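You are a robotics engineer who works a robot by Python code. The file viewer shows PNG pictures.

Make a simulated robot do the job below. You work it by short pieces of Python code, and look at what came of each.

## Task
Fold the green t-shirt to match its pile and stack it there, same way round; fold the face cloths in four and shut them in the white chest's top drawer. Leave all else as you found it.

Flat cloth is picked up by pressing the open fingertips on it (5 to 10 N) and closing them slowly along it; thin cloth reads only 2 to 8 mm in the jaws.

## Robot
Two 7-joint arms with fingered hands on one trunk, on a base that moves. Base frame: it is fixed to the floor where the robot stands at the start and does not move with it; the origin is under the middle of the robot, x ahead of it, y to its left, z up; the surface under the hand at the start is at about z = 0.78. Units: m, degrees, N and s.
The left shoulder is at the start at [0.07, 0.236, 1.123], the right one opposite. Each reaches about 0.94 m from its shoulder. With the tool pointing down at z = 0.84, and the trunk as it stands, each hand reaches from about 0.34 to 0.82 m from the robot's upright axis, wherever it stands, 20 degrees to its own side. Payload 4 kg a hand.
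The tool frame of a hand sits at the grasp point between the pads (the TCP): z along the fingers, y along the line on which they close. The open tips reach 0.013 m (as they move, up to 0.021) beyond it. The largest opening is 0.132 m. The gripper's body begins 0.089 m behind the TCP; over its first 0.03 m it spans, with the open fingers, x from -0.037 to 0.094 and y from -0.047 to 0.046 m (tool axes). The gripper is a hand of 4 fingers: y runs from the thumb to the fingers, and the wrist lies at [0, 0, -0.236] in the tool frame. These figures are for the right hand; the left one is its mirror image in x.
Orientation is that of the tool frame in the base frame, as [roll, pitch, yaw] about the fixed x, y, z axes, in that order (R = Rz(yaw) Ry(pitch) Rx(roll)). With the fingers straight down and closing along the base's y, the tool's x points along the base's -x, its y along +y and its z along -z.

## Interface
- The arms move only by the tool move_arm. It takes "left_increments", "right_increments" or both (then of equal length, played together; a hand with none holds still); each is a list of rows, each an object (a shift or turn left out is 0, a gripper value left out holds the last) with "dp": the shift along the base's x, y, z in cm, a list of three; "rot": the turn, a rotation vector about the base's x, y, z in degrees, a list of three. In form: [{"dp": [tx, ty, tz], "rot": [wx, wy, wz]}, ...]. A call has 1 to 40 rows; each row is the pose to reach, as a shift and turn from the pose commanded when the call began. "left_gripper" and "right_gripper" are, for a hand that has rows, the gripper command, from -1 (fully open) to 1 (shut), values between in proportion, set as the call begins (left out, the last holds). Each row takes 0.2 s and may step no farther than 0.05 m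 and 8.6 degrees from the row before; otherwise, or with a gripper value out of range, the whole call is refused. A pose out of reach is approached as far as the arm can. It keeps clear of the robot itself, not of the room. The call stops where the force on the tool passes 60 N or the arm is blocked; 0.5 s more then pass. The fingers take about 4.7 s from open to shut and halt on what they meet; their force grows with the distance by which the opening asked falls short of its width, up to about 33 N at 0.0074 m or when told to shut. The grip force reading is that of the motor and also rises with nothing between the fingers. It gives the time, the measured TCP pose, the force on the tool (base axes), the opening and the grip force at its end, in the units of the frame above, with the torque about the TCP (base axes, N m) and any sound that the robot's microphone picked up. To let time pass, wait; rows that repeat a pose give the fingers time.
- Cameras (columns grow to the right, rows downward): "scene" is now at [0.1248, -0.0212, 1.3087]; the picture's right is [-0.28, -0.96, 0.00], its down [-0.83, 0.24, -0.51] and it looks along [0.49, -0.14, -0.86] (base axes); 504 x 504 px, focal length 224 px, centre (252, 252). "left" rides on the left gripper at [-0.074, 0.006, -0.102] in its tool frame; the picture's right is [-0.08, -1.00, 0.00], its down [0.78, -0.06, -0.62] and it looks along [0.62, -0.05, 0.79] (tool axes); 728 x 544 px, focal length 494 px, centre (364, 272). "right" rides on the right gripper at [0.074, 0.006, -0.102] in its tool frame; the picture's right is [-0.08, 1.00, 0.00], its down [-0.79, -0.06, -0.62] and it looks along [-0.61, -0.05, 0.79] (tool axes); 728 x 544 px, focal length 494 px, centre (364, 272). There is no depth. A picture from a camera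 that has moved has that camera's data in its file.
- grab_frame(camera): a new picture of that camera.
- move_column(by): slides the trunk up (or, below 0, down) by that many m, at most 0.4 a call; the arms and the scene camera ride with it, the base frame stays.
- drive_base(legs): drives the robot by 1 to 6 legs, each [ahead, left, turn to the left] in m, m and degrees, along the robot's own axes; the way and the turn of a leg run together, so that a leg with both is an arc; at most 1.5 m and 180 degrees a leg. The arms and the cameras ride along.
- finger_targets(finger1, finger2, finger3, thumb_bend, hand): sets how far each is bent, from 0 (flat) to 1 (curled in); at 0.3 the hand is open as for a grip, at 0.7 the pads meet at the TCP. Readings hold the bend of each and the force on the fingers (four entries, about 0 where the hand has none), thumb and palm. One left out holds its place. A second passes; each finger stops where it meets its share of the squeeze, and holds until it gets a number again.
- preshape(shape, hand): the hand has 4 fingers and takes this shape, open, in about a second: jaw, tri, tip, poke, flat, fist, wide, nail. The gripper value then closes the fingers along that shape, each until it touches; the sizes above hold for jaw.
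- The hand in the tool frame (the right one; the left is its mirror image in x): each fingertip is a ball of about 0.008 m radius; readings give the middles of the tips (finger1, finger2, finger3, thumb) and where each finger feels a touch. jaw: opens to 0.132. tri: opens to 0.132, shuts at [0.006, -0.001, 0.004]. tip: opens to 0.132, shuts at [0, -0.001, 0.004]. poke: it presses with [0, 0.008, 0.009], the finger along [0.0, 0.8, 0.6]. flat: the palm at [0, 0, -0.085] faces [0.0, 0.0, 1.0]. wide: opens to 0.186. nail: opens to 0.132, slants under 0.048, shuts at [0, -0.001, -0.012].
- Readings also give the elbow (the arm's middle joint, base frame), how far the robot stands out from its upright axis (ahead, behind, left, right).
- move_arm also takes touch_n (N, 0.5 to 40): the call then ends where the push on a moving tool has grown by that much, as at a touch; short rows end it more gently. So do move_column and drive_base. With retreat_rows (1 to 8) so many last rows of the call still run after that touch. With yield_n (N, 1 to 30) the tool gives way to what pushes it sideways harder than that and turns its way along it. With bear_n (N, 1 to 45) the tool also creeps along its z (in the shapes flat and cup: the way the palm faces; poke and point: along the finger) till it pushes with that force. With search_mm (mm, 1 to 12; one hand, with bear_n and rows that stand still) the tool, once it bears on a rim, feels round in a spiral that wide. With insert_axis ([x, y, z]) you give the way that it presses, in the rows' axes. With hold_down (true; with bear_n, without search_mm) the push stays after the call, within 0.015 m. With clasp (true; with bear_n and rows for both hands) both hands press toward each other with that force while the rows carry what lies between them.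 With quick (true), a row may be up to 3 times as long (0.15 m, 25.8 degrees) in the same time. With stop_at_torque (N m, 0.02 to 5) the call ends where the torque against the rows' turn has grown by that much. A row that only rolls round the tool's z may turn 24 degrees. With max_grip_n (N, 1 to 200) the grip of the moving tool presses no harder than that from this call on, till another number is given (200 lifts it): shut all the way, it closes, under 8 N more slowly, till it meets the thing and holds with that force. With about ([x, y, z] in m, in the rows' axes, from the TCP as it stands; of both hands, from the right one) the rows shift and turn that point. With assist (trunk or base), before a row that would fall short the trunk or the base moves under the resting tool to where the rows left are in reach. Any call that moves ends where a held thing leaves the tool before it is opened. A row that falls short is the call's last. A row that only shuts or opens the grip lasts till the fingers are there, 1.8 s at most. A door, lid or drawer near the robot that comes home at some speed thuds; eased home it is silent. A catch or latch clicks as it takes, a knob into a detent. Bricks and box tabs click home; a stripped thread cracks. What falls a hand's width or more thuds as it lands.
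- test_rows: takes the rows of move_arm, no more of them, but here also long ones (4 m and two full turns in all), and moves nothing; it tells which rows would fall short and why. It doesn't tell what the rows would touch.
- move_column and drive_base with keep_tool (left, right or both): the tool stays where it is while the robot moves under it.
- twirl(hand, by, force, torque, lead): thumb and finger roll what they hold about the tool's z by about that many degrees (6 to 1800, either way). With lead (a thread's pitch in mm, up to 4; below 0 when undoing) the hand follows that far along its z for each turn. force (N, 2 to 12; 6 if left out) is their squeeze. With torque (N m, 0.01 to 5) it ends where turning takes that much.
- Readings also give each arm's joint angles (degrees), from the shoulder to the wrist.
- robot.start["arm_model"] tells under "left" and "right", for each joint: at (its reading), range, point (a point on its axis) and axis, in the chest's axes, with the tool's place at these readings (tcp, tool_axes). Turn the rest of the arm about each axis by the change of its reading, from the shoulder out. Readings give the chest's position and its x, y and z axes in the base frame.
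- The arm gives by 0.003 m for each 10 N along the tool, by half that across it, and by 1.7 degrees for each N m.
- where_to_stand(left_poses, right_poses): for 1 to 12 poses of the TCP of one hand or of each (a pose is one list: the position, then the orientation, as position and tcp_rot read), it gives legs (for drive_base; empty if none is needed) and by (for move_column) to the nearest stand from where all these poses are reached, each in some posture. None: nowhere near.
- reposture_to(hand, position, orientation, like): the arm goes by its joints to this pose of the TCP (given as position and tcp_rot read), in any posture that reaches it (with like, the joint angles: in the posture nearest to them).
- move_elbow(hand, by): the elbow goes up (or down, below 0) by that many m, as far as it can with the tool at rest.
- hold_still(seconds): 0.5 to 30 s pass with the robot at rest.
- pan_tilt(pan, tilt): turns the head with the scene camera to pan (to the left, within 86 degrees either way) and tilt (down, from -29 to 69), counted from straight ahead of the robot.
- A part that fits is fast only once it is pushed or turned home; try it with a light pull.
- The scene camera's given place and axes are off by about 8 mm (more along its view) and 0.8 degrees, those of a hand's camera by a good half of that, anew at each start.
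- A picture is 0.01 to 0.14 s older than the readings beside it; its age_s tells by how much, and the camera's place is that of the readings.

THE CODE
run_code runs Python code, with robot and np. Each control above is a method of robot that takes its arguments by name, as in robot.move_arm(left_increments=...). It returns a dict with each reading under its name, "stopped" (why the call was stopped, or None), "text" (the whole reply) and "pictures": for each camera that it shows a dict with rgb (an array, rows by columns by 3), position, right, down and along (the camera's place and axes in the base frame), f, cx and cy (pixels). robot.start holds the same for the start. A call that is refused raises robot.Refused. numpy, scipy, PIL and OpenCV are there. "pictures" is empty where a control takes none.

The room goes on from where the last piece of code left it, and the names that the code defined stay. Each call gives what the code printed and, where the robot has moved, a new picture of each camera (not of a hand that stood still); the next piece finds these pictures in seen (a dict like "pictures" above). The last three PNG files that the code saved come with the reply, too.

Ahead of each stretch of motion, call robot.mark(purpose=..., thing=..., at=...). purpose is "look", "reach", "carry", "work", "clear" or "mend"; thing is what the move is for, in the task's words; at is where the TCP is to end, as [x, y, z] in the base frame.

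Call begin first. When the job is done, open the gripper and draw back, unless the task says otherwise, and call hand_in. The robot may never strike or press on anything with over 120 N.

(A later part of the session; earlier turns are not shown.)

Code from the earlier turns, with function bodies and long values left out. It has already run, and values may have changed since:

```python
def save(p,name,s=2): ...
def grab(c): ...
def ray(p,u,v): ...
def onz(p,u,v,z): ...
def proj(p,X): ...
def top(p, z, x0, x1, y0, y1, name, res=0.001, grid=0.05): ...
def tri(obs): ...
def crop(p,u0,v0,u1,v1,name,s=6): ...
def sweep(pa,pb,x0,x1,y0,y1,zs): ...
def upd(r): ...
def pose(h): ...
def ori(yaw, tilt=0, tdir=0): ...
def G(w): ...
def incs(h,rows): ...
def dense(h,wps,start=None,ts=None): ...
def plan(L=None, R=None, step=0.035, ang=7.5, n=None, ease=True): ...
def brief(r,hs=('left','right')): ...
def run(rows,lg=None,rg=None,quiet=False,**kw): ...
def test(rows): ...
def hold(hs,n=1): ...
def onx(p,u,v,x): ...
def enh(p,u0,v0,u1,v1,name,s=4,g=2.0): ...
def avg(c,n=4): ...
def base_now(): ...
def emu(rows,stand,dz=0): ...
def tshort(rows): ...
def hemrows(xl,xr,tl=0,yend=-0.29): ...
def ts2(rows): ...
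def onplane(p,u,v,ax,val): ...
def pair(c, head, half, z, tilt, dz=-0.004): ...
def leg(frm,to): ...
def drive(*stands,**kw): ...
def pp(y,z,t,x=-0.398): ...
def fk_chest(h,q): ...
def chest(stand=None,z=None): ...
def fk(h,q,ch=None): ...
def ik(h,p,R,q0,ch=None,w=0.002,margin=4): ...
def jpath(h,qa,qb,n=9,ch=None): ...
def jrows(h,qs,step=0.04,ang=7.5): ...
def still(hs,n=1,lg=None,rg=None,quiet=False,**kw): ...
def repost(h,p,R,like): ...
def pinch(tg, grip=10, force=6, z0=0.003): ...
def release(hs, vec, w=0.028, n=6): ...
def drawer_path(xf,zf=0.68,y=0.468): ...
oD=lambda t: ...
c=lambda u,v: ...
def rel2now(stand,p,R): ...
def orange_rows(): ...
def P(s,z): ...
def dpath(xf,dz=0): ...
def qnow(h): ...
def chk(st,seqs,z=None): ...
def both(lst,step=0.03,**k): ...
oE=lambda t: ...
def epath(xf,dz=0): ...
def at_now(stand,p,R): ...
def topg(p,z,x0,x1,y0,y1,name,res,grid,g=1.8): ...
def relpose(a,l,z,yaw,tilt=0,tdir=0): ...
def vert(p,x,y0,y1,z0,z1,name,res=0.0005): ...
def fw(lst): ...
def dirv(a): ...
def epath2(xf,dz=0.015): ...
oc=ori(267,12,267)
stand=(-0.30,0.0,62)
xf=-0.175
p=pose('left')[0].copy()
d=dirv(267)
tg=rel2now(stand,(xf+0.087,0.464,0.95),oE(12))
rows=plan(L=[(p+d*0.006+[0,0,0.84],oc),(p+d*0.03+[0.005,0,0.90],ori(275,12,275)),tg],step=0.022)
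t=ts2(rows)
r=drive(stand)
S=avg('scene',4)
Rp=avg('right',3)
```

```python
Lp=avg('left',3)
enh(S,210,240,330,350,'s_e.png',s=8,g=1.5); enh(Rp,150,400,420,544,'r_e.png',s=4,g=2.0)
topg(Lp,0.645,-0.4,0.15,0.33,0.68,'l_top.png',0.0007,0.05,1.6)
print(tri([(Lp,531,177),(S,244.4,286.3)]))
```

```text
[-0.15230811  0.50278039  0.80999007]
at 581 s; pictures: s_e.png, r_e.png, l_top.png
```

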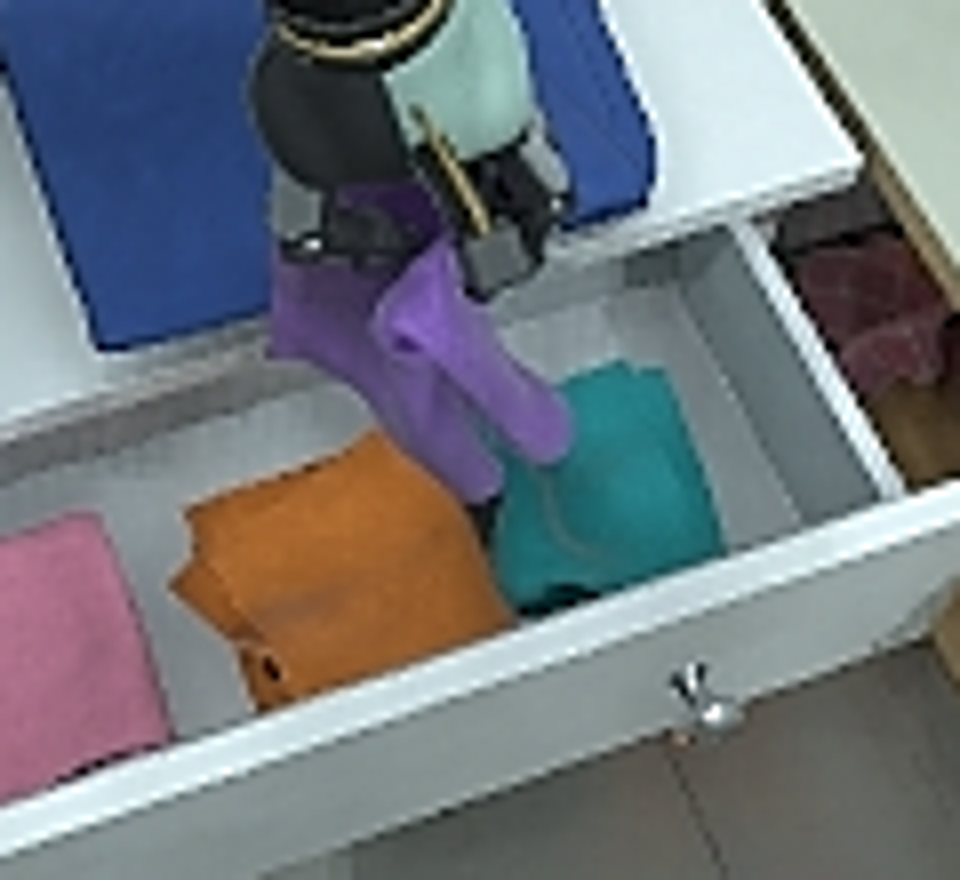

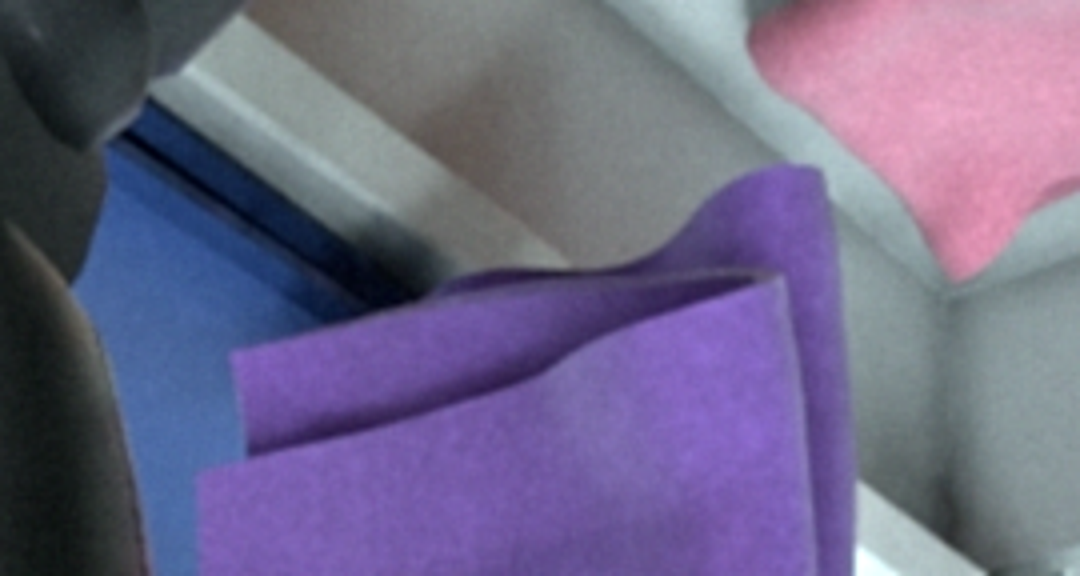

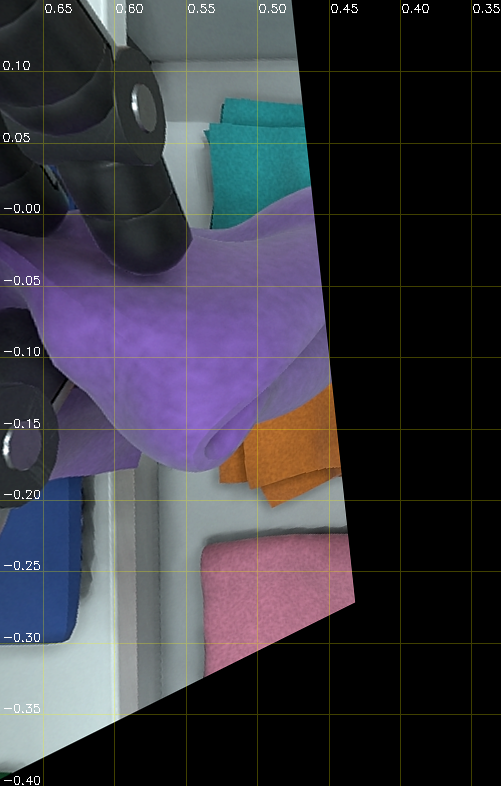

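```python
print(tri([(Rp,350,441),(S,269.5,302)]),tri([(Rp,345,470),(S,279,297)]))
L=[((-0.062,0.465,0.88),oE(14)),((-0.03,0.465,0.81),oE(18)),((-0.022,0.465,0.775),oE(21)),((-0.04,0.465,0.76),oE(22)),((-0.075,0.466,0.752),oE(23))]
rows=plan(L=L,step=0.018); t=ts2(rows); print(t,len(rows['left']))
if 'every row' in t:
    r=run(rows)
    S=avg('scene',4); Lp=avg('left',3); Rp=avg('right',3)
    enh(S,200,250,330,360,'s_e.png',s=7,g=1.5); enh(Rp,120,180,480,480,'r_e.png',s=3,g=2.0)
```

```text
[-0.09229432  0.41584301  0.81634792] [-0.06738366  0.40402517  0.85763757]
every row is in reach 16
t 584.9 stopped: None base [-0.2996, 0.0068, 62.5]
  left [-0.0762, 0.4649, 0.752] [157.0, 0.1, 90.1] F [0.0, 0.6, -0.9] w 0.0116 g 9.9 ff [0.0, 0.0, 0.1, 0.1, 0.1, 0.0] q [75.5, 23.0, -121.0, 89.9, -29.4, -13.9, 88.4]
  >> left joints allow a turn about the tool's z of: [270.0, -180.0]
at 585 s; pictures: scene, left, s_e.png, r_e.png
```

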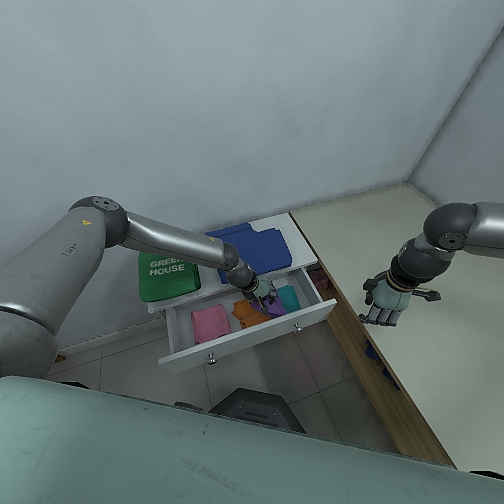

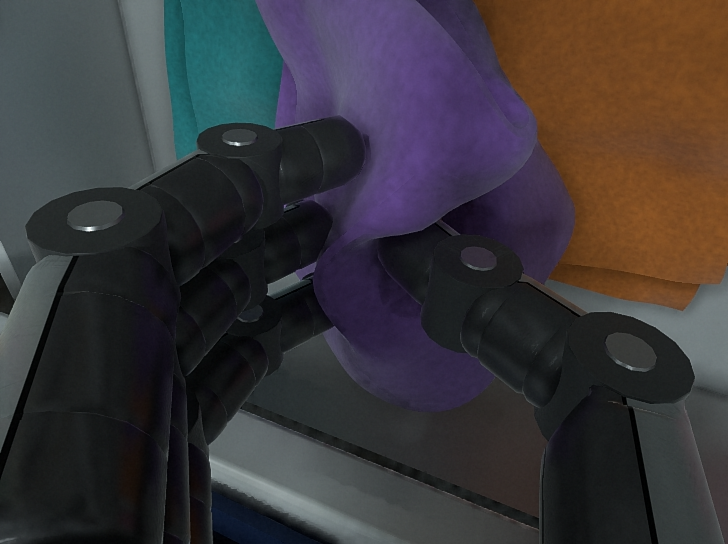

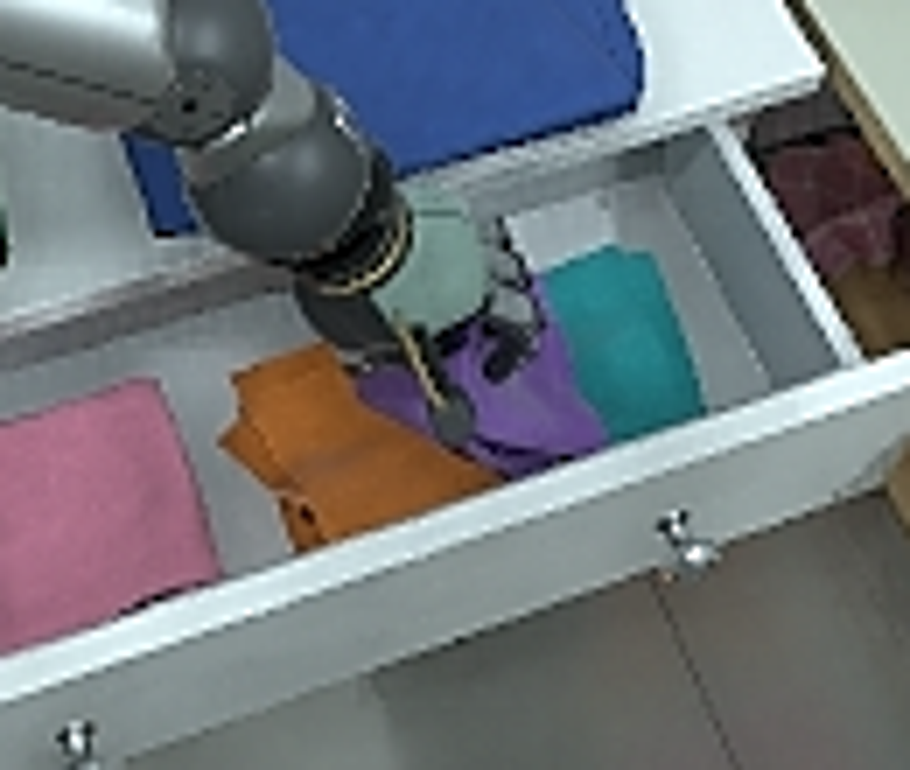

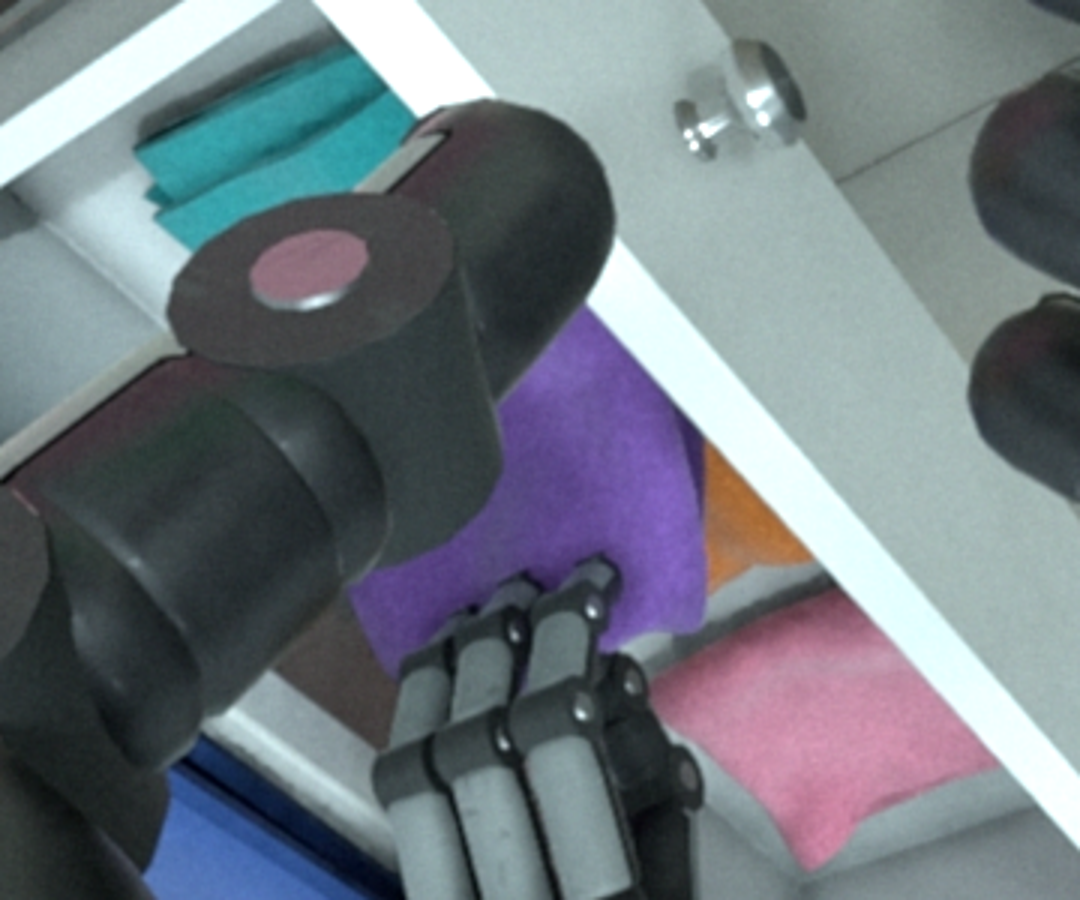

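```python
L=[((-0.11,0.467,0.748),oE(24)),((-0.142,0.470,0.735),oE(24)),((-0.165,0.476,0.71),oE(23))]
rows=plan(L=L,step=0.014); t=ts2(rows); print(t,len(rows['left']))
if 'every row' in t:
    r=run(rows)
    S=avg('scene',4); Lp=avg('left',3); Rp=avg('right',3)
    enh(S,200,250,330,360,'s_e.png',s=7,g=1.5); enh(Rp,120,180,480,480,'r_e.png',s=3,g=2.0)
```

```text
every row is in reach 9
t 587.6 stopped: None base [-0.2996, 0.0069, 62.5]
  left [-0.1652, 0.4772, 0.7105] [156.7, -0.2, 90.0] F [0.0, 0.5, -0.9] w 0.0116 g 10.6 ff [0.1, 0.0, 0.0, 0.0, 0.0, 0.1] q [69.6, 34.6, -122.4, 92.6, -22.2, -14.5, 76.4]
  >> left joints allow a turn about the tool's z of: [260.0, -190.0]
at 588 s; pictures: scene, left, s_e.png, r_e.png
```

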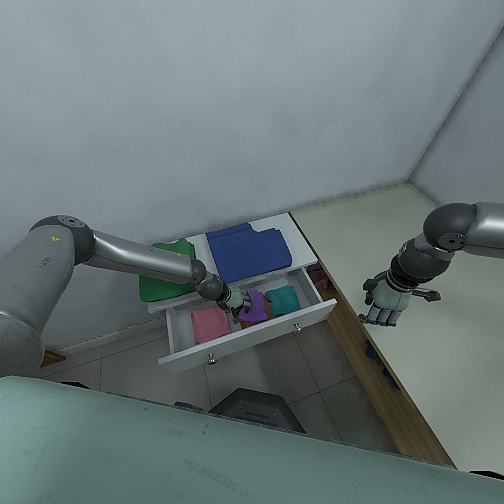

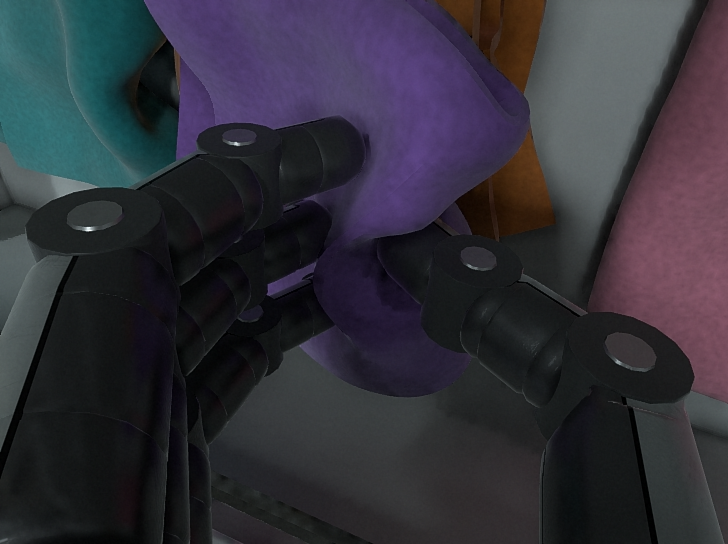

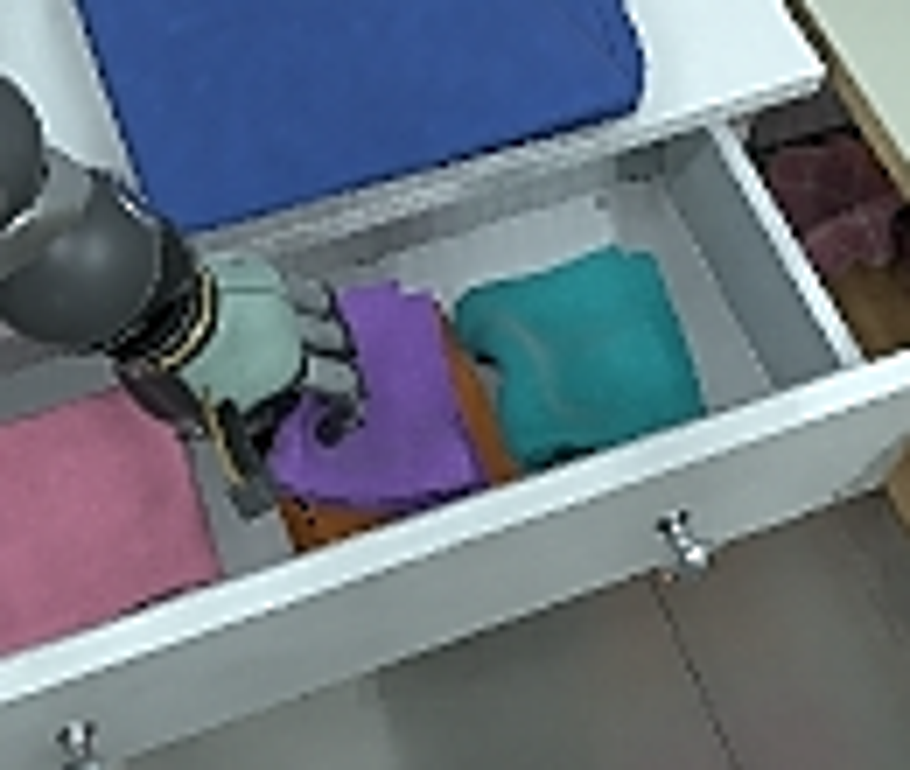

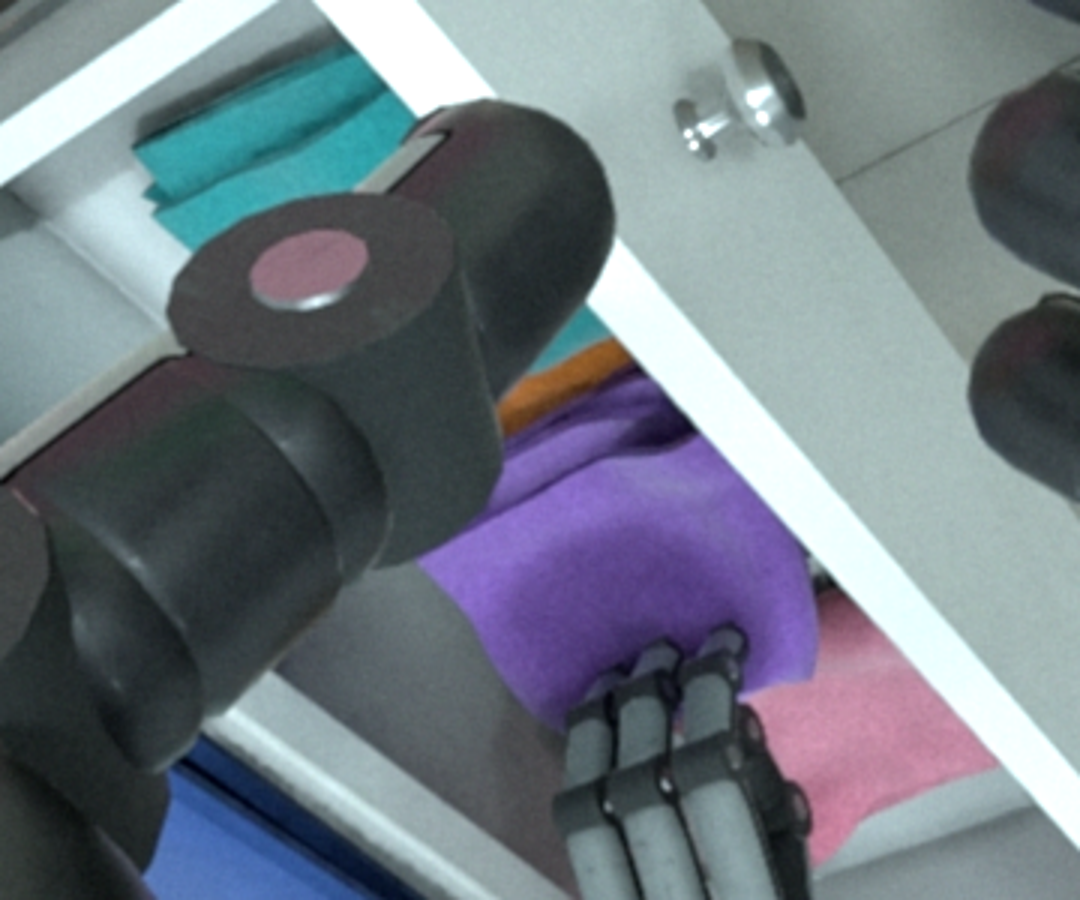

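```python
r=run(plan(L=[((-0.176,0.481,0.679),oE(22))],step=0.008),touch_n=4)
robot.mark(purpose='clear',thing='face cloths (purple)',at=[-0.2,0.47,0.81])
r=release(('left',),(-0.006,0,0.004),w=0.04,n=8)
p=pose('left')[0]
L=[(p+[-0.016,0,0.014],oE(22)),(p+[-0.02,-0.004,0.06],oE(20)),((-0.19,0.47,0.81),oE(14))]
r=run(plan(L=L,step=0.02))
S=avg('scene',4); Lp=avg('left',3); Rp=avg('right',3)
enh(S,185,250,315,360,'s_e.png',s=7,g=1.5); enh(Rp,120,180,480,480,'r_e.png',s=3,g=2.0)
topg(Lp,0.66,-0.35,0.05,0.38,0.62,'l_top.png',0.0005,0.05,1.8)
```

```text
t 590.1 stopped: None base [-0.2996, 0.0069, 62.5]
  left [-0.1757, 0.4806, 0.6796] [158.1, 0.2, 89.8] F [-0.4, 0.2, -0.1] w 0.0116 g 10.4 ff [0.1, 0.0, 0.0, 0.0, 0.0, 0.0] q [66.5, 33.0, -122.6, 87.1, -21.1, -12.5, 74.3]
  >> left joints allow a turn about the tool's z of: [260.0, -200.0]
t 592.6 stopped: None base [-0.2996, 0.0069, 62.5]
  left [-0.181, 0.4807, 0.6827] [158.1, 0.2, 89.9] F [-0.4, 0.5, -0.7] w 0.0399 g 0.1 ff [0.0, 0.0, 0.1, 0.0, 0.0, 0.0] q [66.8, 34.1, -122.7, 88.2, -21.2, -12.7, 74.1]
  >> left joints allow a turn about the tool's z of: [260.0, -200.0]
t 594.9 stopped: None base [-0.2996, 0.0068, 62.5]
  left [-0.1901, 0.4704, 0.8105] [166.2, -0.3, 89.9] F [-0.2, 0.4, -0.8] w 0.0399 g 0.0 ff [0.1, 0.0, 0.0, 0.0, 0.1, 0.0] q [84.1, 36.9, -120.5, 108.0, -44.1, -16.0, 92.0]
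  >> left joints allow a turn about the tool's z of: [270.0, -90.0]
at 595 s; pictures: scene, left, s_e.png, r_e.png, l_top.png
```

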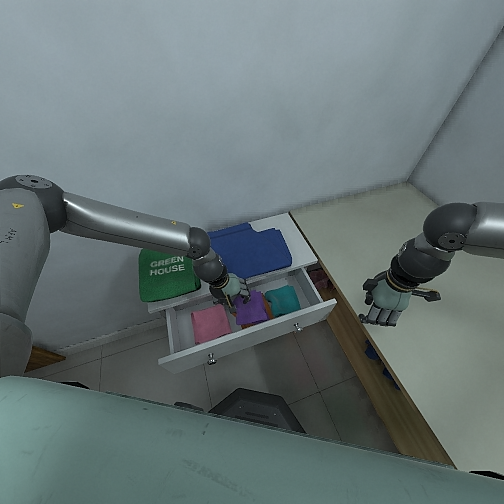

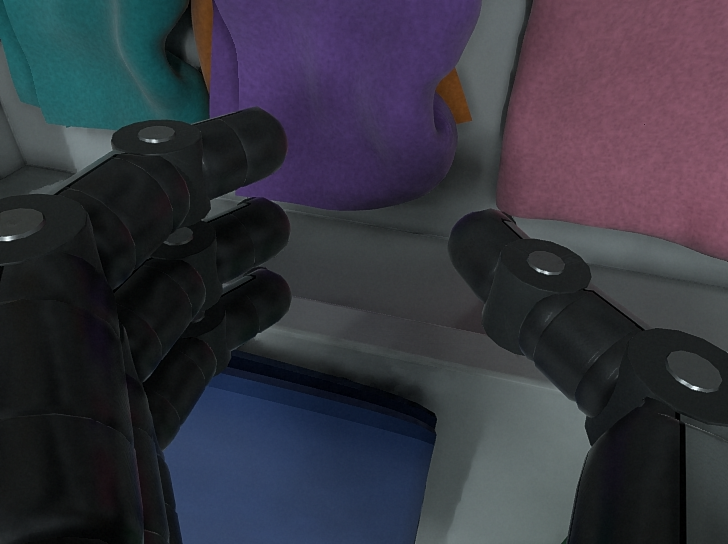

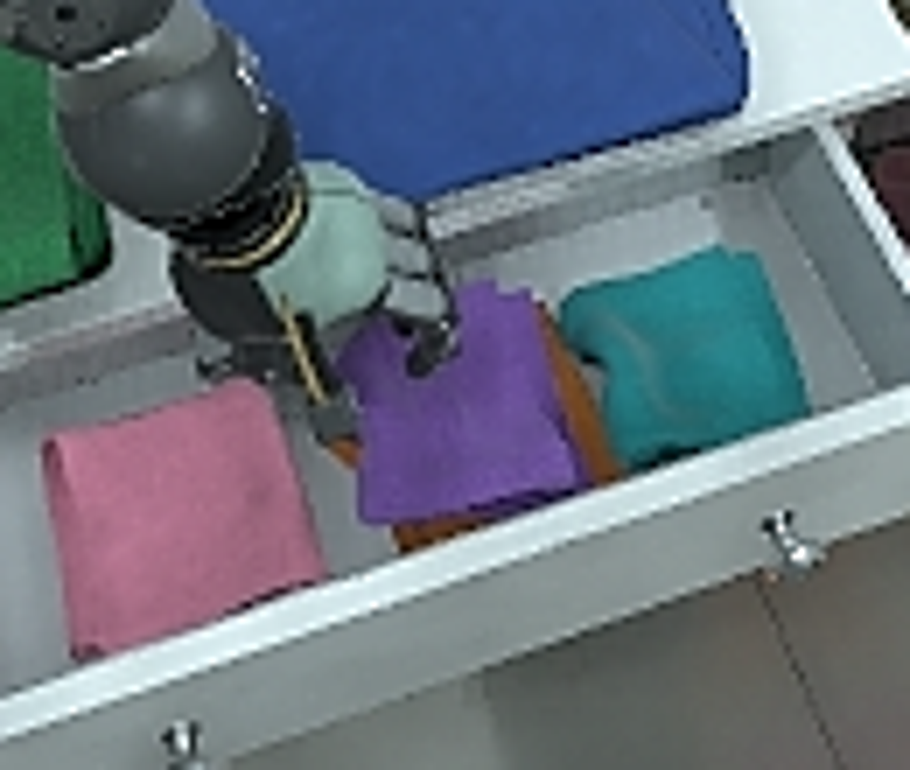

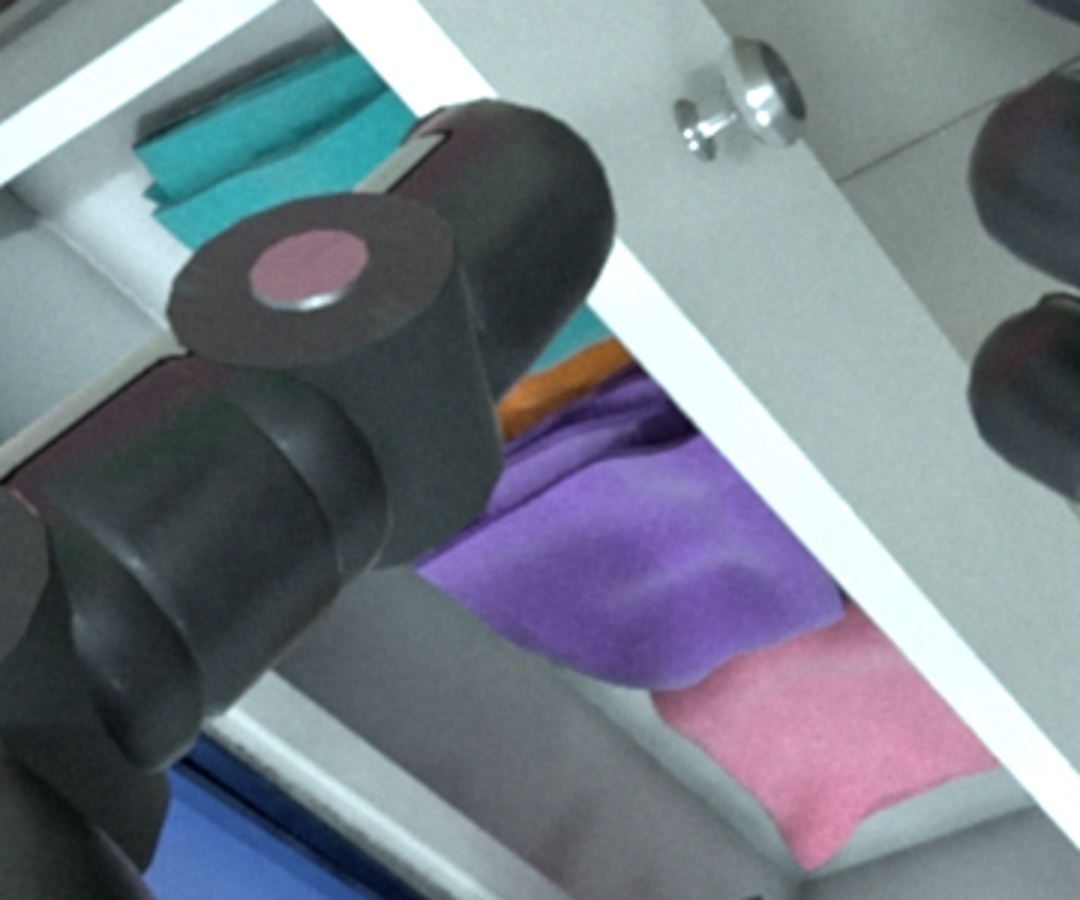

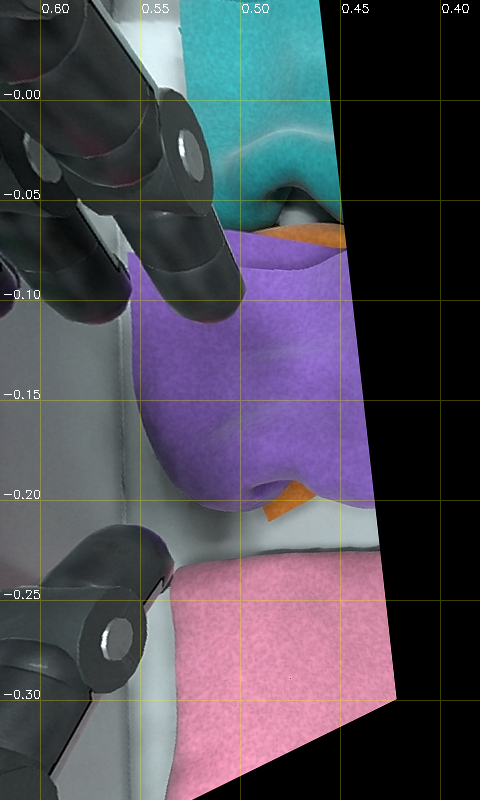

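```python
enh(S,120,200,420,420,'s_e.png',s=4,g=1.5)
Rp=avg('right',4)
# drawer front: top outer edge & knobs from the right camera
print('front top corner',onz(Rp,186,130,0.752),onz(Rp,203,115,0.752),onz(Rp,562,540,0.752))
print('knob',tri([(Rp,375,209),(S,299,329)]),tri([(Rp,521,411),(S,212,361)]))
print('knob foot',onz(Rp,352,223,0.665),onz(Rp,505,420,0.665))
topg(Rp,0.752,-0.5,0.25,0.25,0.65,'r_top.png',0.0008,0.05,1.8)
print(pose('right'),qnow('right'))
```

```text
front top corner [0.15285312 0.3731407  0.752     ] [0.15426468 0.35797593 0.752     ] [-0.50297615  0.35456239  0.752     ]
knob [0.00484526 0.33540319 0.6760226 ] [-0.32313206  0.32806829  0.67989193]
knob foot [-0.00149273  0.35480259  0.665     ] [-0.34921124  0.34947757  0.665     ]
(array([0.1335, 0.2599, 0.9395]), Rotation.from_matrix(array([[ 0.88780998, -0.46020449,  0.00229585],
                            [-0.46019698, -0.88781123, -0.00315592],
                            [ 0.00349065,  0.00174532, -0.99999238]]))) [ 107.7   50.8 -124.4  122.5  -67.    -1.5  -22.3]
at 595 s; pictures: s_e.png, r_top.png
```

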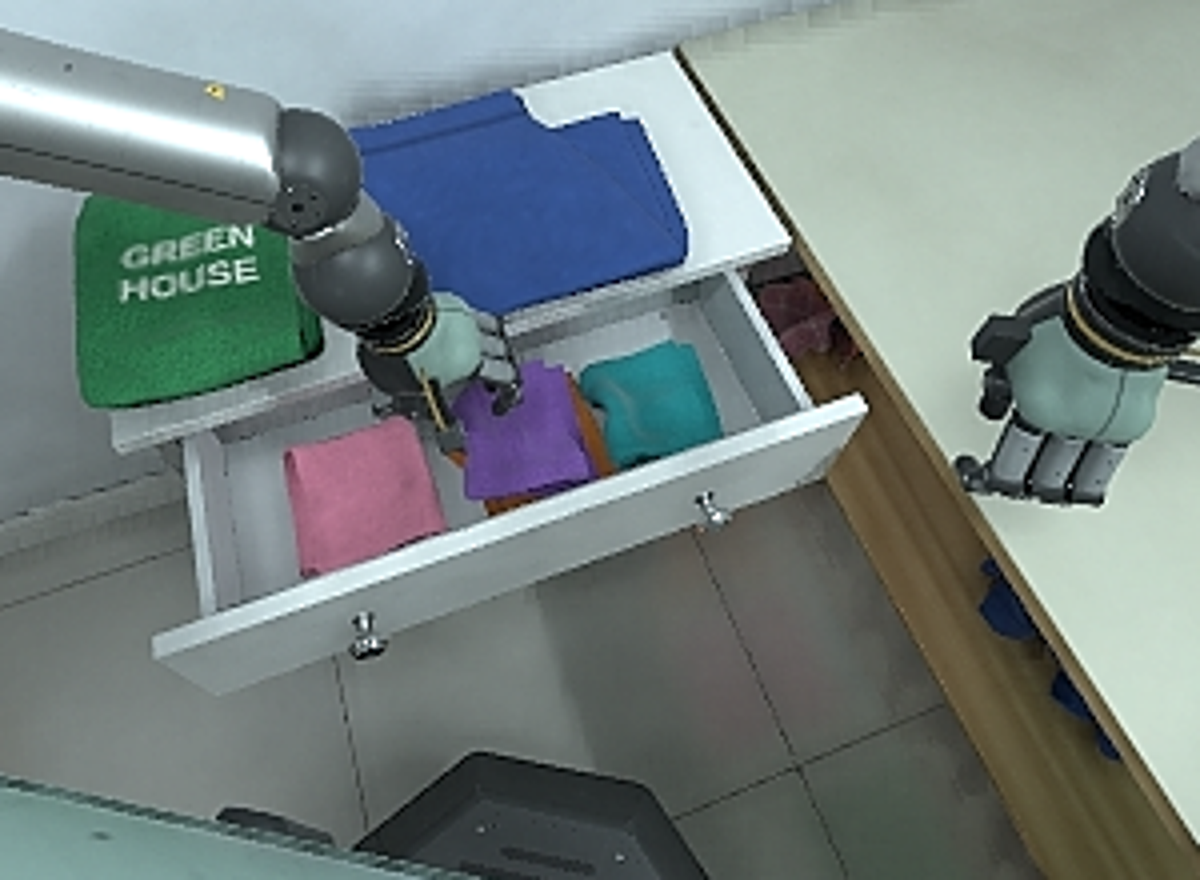

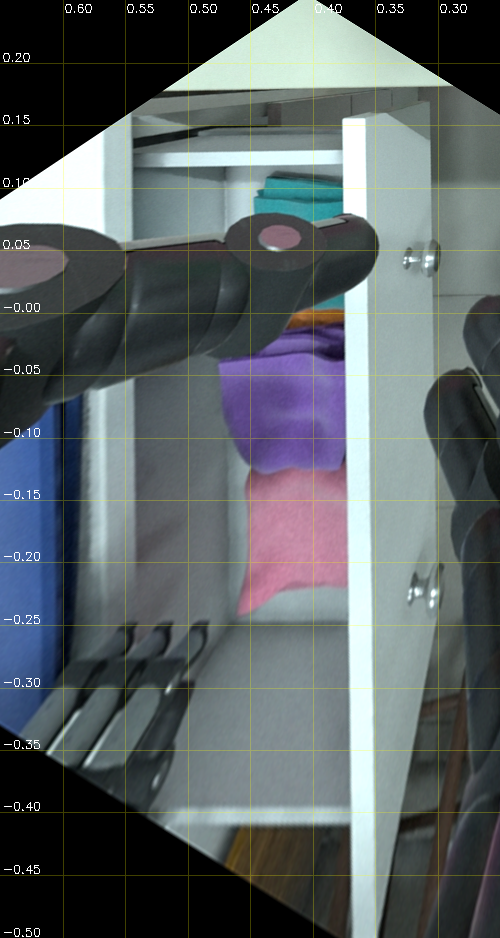

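```python
oP=ori(240,55,90)
R=[((0.05,0.29,0.85),ori(241,22,90)),((-0.035,0.312,0.755),ori(240,47,90)),((-0.05,0.328,0.72),oP)]
L=[((-0.215,0.462,0.87),ori(350,9,0)),((-0.27,0.45,0.92),ori(330,4,0)),((-0.31,0.44,0.94),ori(315))]
rows=plan(L=L,R=R,step=0.025); t=ts2(rows); print(t,len(rows['left']))
q=qnow('right')
for p,Q in rows['right'][::3]+[rows['right'][-1],((-0.05,0.43,0.72),oP),((-0.05,0.54,0.72),oP)]:
    q,e,a=ik('right',np.array(p),Q,q); print(np.round(p,3),np.round(q),round(e,3),np.round(fk('right',q)[2][3],2))
rr={'right':rows['right']+[(np.array([-0.05,y,0.72]),oP) for y in np.arange(0.35,0.55,0.03)]}; print(ts2(rr))
```

```text
every row is in reach 14
[0.125 0.263 0.93 ] [ 106.   51. -125.  123.  -64.   -5.  -22.] 0.0 [0.28 0.05 1.36]
[0.076 0.282 0.879] [  96.   51. -126.  128.  -50.  -26.  -22.] 0.0 [0.28 0.05 1.32]
[0.027 0.296 0.827] [  82.   49. -131.  127.  -21.  -46.  -39.] 0.0 [0.27 0.05 1.26]
[-0.022  0.307  0.774] [  65.   39. -143.  118.   36.  -52.  -76.] 0.0 [0.24 0.08 1.17]
[-0.048  0.325  0.726] [  50.   29. -143.  100.   61.  -45.  -89.] 0.0 [0.18 0.08 1.09]
[-0.05   0.328  0.72 ] [  49.   28. -143.   98.   62.  -44.  -89.] 0.0 [0.18 0.08 1.08]
[-0.05  0.43  0.72] [  53.   24. -132.   89.   40.  -43.  -75.] 0.0 [0.17 0.12 1.1 ]
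[-0.05  0.54  0.72] [  54.   16. -121.   73.   21.  -36.  -64.] 0.0 [0.13 0.16 1.1 ]
every row is in reach
at 595 s; pictures: scene
```

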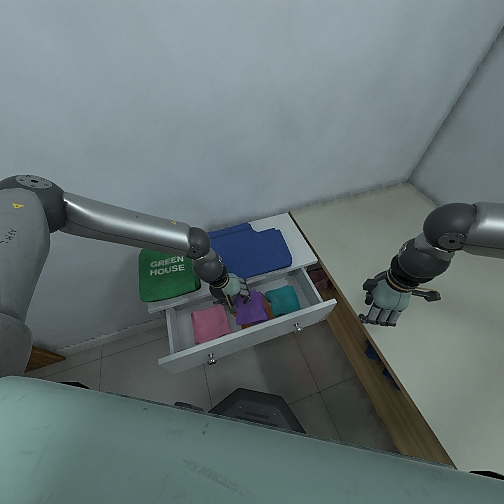

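```python
robot.mark(purpose='reach',thing="white chest's top drawer",at=[-0.05,0.328,0.72])
r=run(rows,lg=-1,rg=1,max_grip_n=20)
print(r['right_fingertips'],r.get('right_elbow'))
```

```text
t 598.1 stopped: None base [-0.2996, 0.0068, 62.5]
  left [-0.3108, 0.4397, 0.9401] [179.8, 0.2, 45.2] F [-0.1, 0.4, -0.6] w 0.1317 g 0.1 ff [0.0, 0.0, 0.0, 0.0, 0.0, 0.1] q [107.0, 46.2, -123.3, 131.7, -66.6, -4.6, 64.1]
  right [-0.0499, 0.328, 0.7208] [-129.0, 24.0, -18.6] F [0.3, -0.1, 0.2] w 0.0 g 2.4 ff [0.1, 0.0, 0.1, 0.0, 0.0, 0.1] q [37.4, 35.8, -124.3, 99.6, 54.9, -36.4, -99.4]
  >> left joints allow a turn about the tool's z of: [240.0, -110.0]
  >> right joints allow a turn about the tool's z of: [340.0, -80.0]
[[0.023, 0.0018, 0.0036], [0.0, 0.0068, 0.006], [-0.0224, 0.0045, 0.0039], [-0.0005, -0.0078, 0.0028]] [0.1821, 0.0169, 1.0629]
at 598 s; pictures: scene, right, left
```

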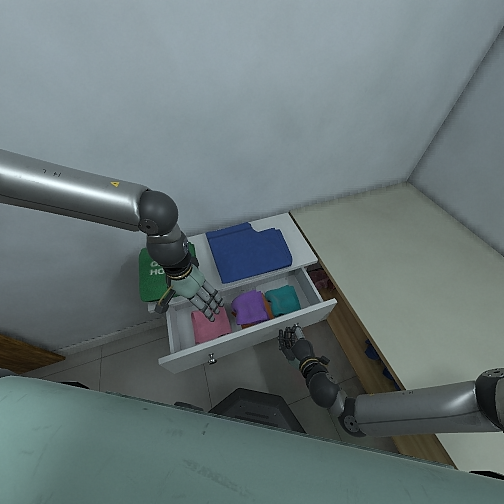

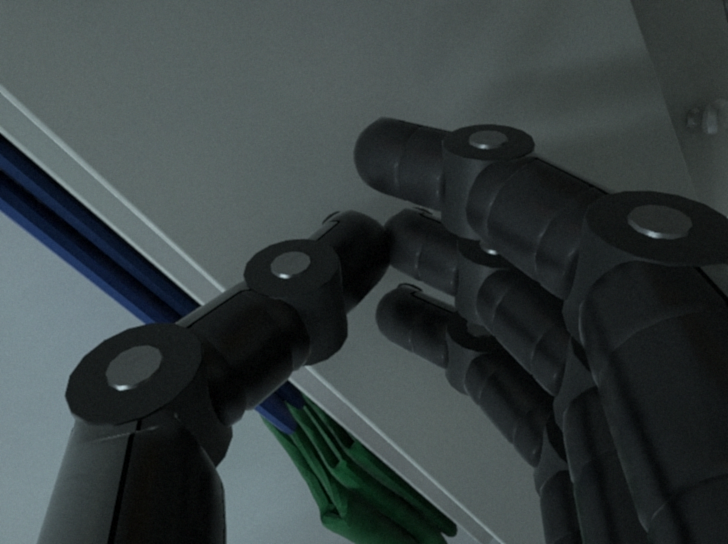

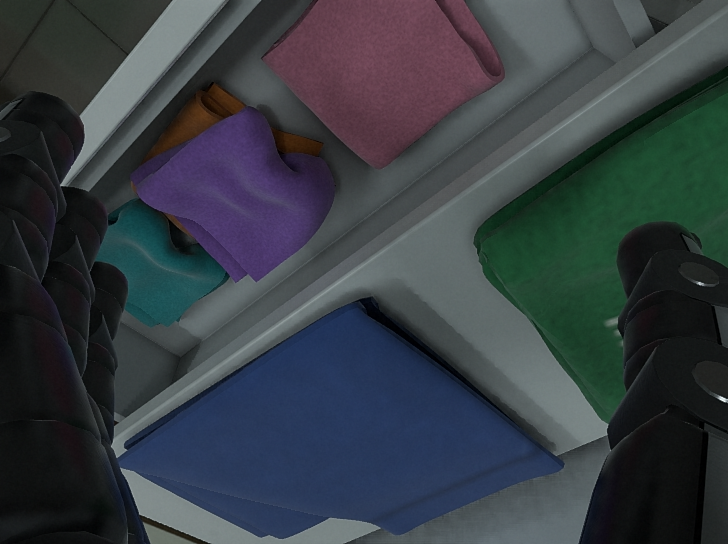

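```python
Lp=avg('left',5); S=avg('scene',5)
enh(Lp,90,0,520,340,'l_e.png',s=3,g=2.0)
topg(Lp,0.66,-0.42,0.12,0.36,0.62,'l_top.png',0.0005,0.05,2.0)
enh(S,185,270,315,355,'s_e.png',s=8,g=1.5)
```

```text
at 598 s; pictures: l_e.png, l_top.png, s_e.png
```

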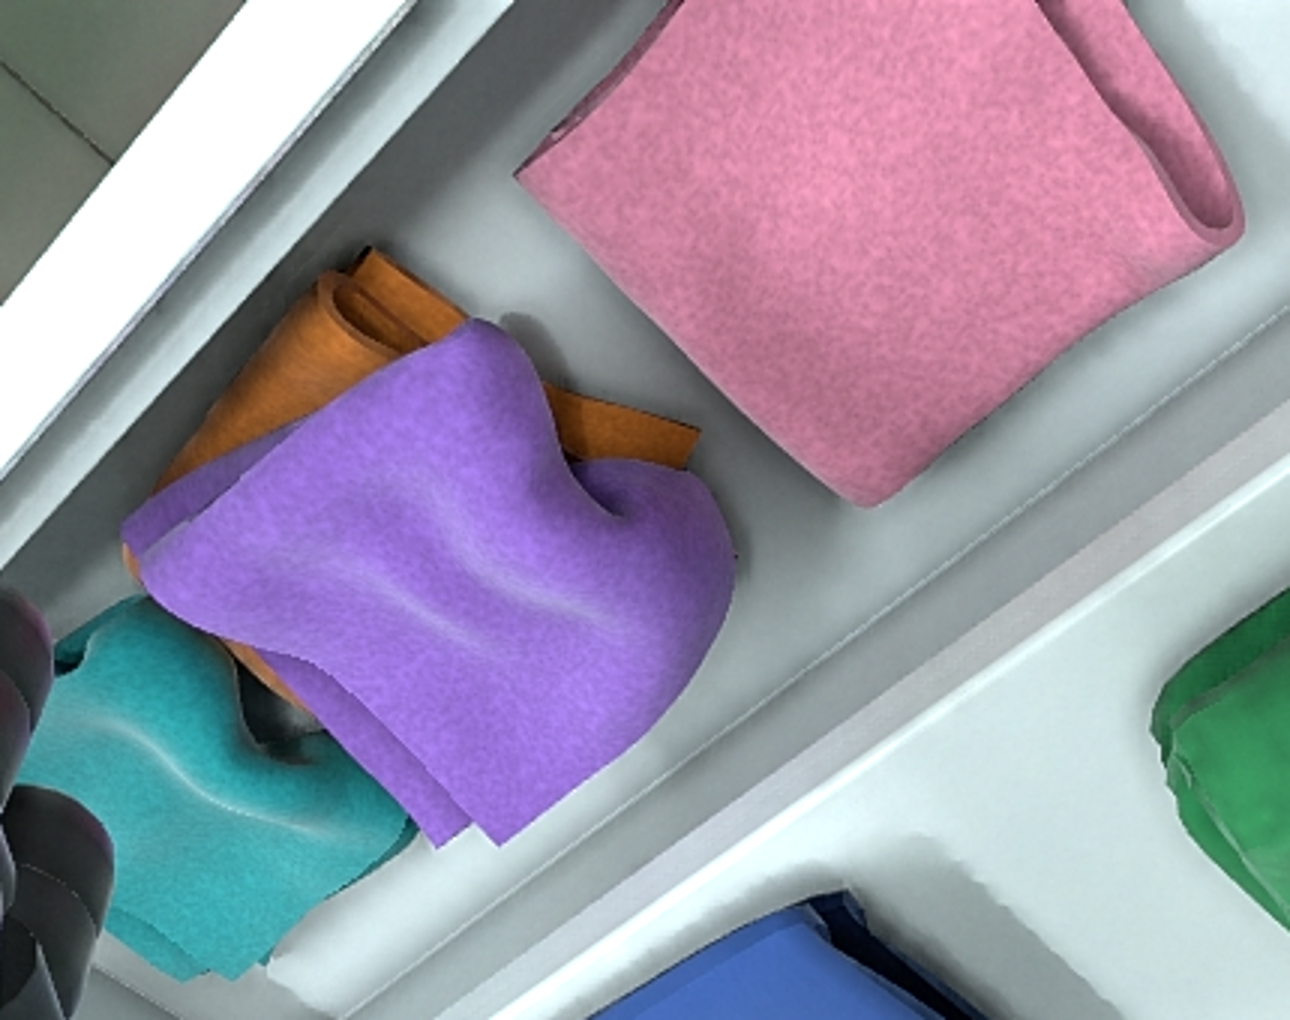

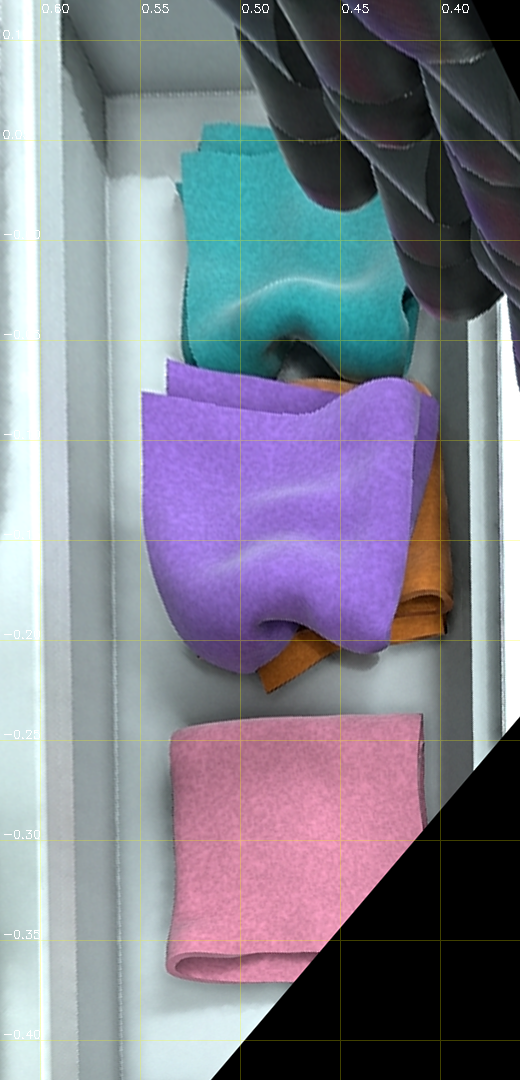

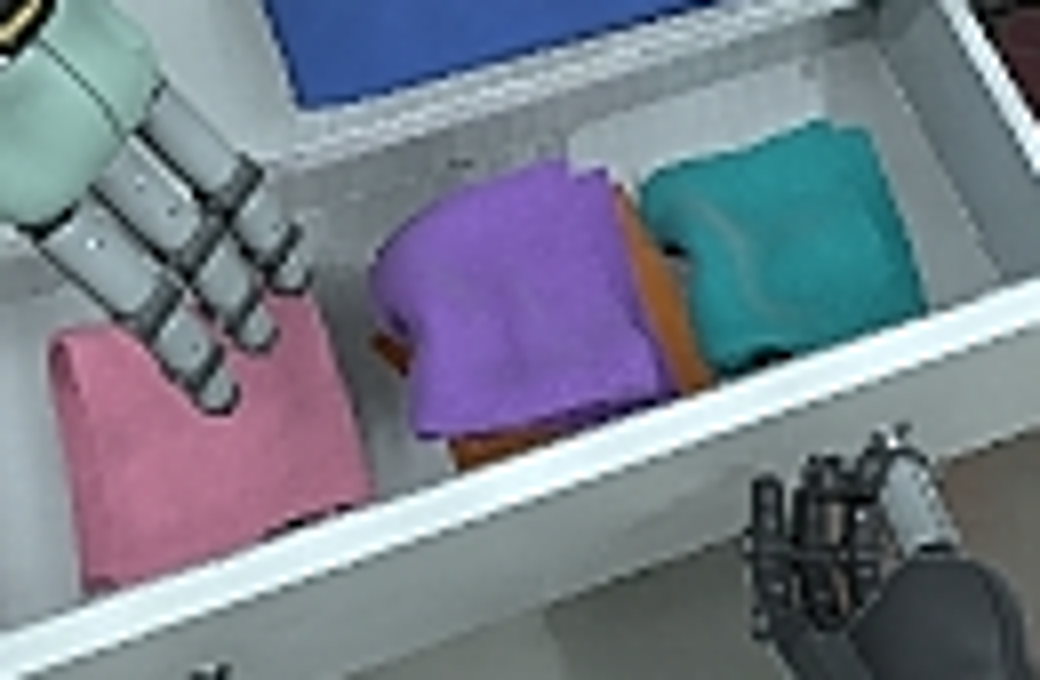

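```python
robot.mark(purpose='work',thing="white chest's top drawer",at=[-0.05,0.536,0.72])
ys=[0.334,0.341,0.349,0.36,0.375,0.393,0.412,0.431,0.45,0.468,0.484,0.497,0.507,0.514]
rows={'right':[(np.array([-0.05,y,0.72]),oP) for y in ys]}
r=run(rows); print(r['right_fingertips']); print(r['text'][-400:])
```

```text
t 601.4 stopped: None base [-0.2996, 0.0068, 62.5]
  right [-0.054, 0.5053, 0.717] [-129.1, 24.2, -17.0] F [-2.4, -16.2, -0.2] w 0.0 g 5.1 ff [0.1, 0.0, 16.1, 0.0, 0.0, 0.0] q [45.1, 22.7, -110.4, 79.3, 24.3, -33.8, -79.4]
  >> right joints allow a turn about the tool's z of: [260.0, -130.0]
[[0.023, -0.0055, 0.0007], [-0.0003, 0.0101, 0.0073], [-0.0227, 0.0029, 0.0041], [-0.0002, -0.0009, 0.0003]]
, -33.8, -79.4]
right_elbow: [0.144, 0.1059, 1.0689]
right joints allow a turn about the tool's z of: [260.0, -130.0]
trunk travel left (down, up): [-0.79, 0.15]
robot x, y, heading: [-0.2996, 0.0068, 62.5]
stands out: [0.58, 0.29, 0.55, 0.42]
chest position: [-0.2965, 0.0041, 1.3101]
chest axes: [[0.4659, 0.8849, -0.0015], [-0.8849, 0.4659, 0.0], [0.0007, 0.0014, 1.0]]
head pan, tilt: [9.9, 52.0]
at 601 s; pictures: scene, right
```

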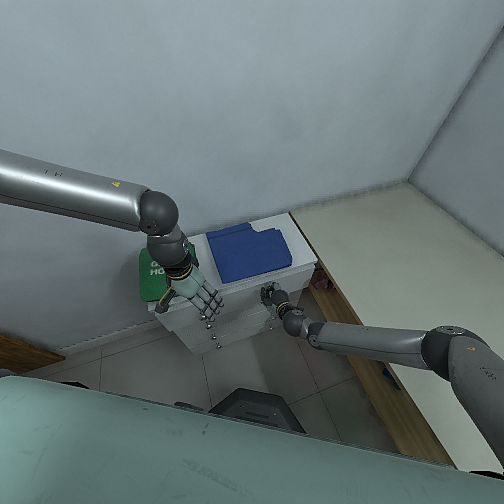

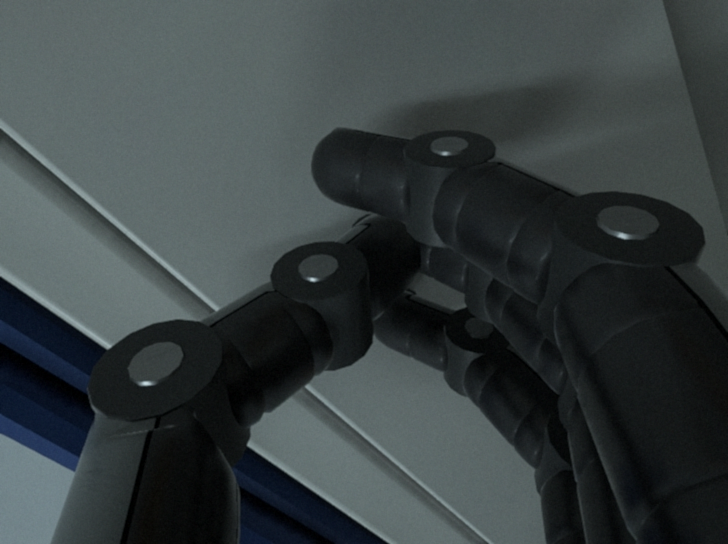

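```python
rows={'right':[(np.array([-0.05,y,0.72]),oP) for y in np.arange(0.518,0.559,0.003)]}
print(incs('right',rows['right'])[0])
r=run(rows,touch_n=12); print(r['right_fingertips']); print(r['text'][:500])
```

```text
{'dp': [0.3999999999999997, 1.2700000000000045, 0.30000000000000027], 'rot': [0.11805183723849175, -0.0604619323117213, -1.3812877664079939]}
t 603.8 stopped: stopped in row 8 (right hand): the force on the tool changed by as much as was asked; the commanded pose now lies on the row's line, as far along as the tool got base [-0.2995, 0.0072, 62.6]
  right [-0.0493, 0.5298, 0.7176] [-129.5, 24.1, -17.9] F [1.2, -6.5, 0.3] w 0.0 g 3.1 ff [0.1, 0.0, 6.5, 0.0, 0.0, 0.0] q [46.3, 20.6, -109.1, 75.8, 20.8, -33.2, -76.6]
  >> right joints allow a turn about the tool's z of: [240.0, -130.0]
  >> heard: click
  >> stopped in row 8 (right hand): the force on the tool changed by as much as was asked; the commanded pose now lies on the row's line, as far along as the tool got
[[0.0228, 0.0022, 0.0042], [0.0, 0.0082, 0.0068], [-0.0223, 0.005, 0.0037], [-0.0007, -0.0071, 0.002]]
clock: 603.8
left_position: [-0.3105, 0.4404, 0.9393]
left_tcp_rot: [179.8, 0.2, 45.4]
left_force: [-0.7, 0.0, -0.7]
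left_wrist_torque: [0.0, -0.11, 0.01]
left_width: 0.1317
left_grasp_force: 0.0
left_shape: jaw
left_bend: [0.3, 0.3, 0.3, 0.3]
left_finger forces: [0.0, 0.1, 0.1, 0.0, 0.0, 0.0]
left_fingertips: [[-0.0236, 0.0732, 0.0041], [-0.0008, 0.0735, 0.0051], [0.0226, 0.0735, 0.0046], [-0.0004, -0.0762, 0.0034]]
left_joint angles: [106.7, 46.1, -123.3, 131.6, -66.5, -4.8, 64.2]
left_elbow:
at 604 s; pictures: scene, right
```

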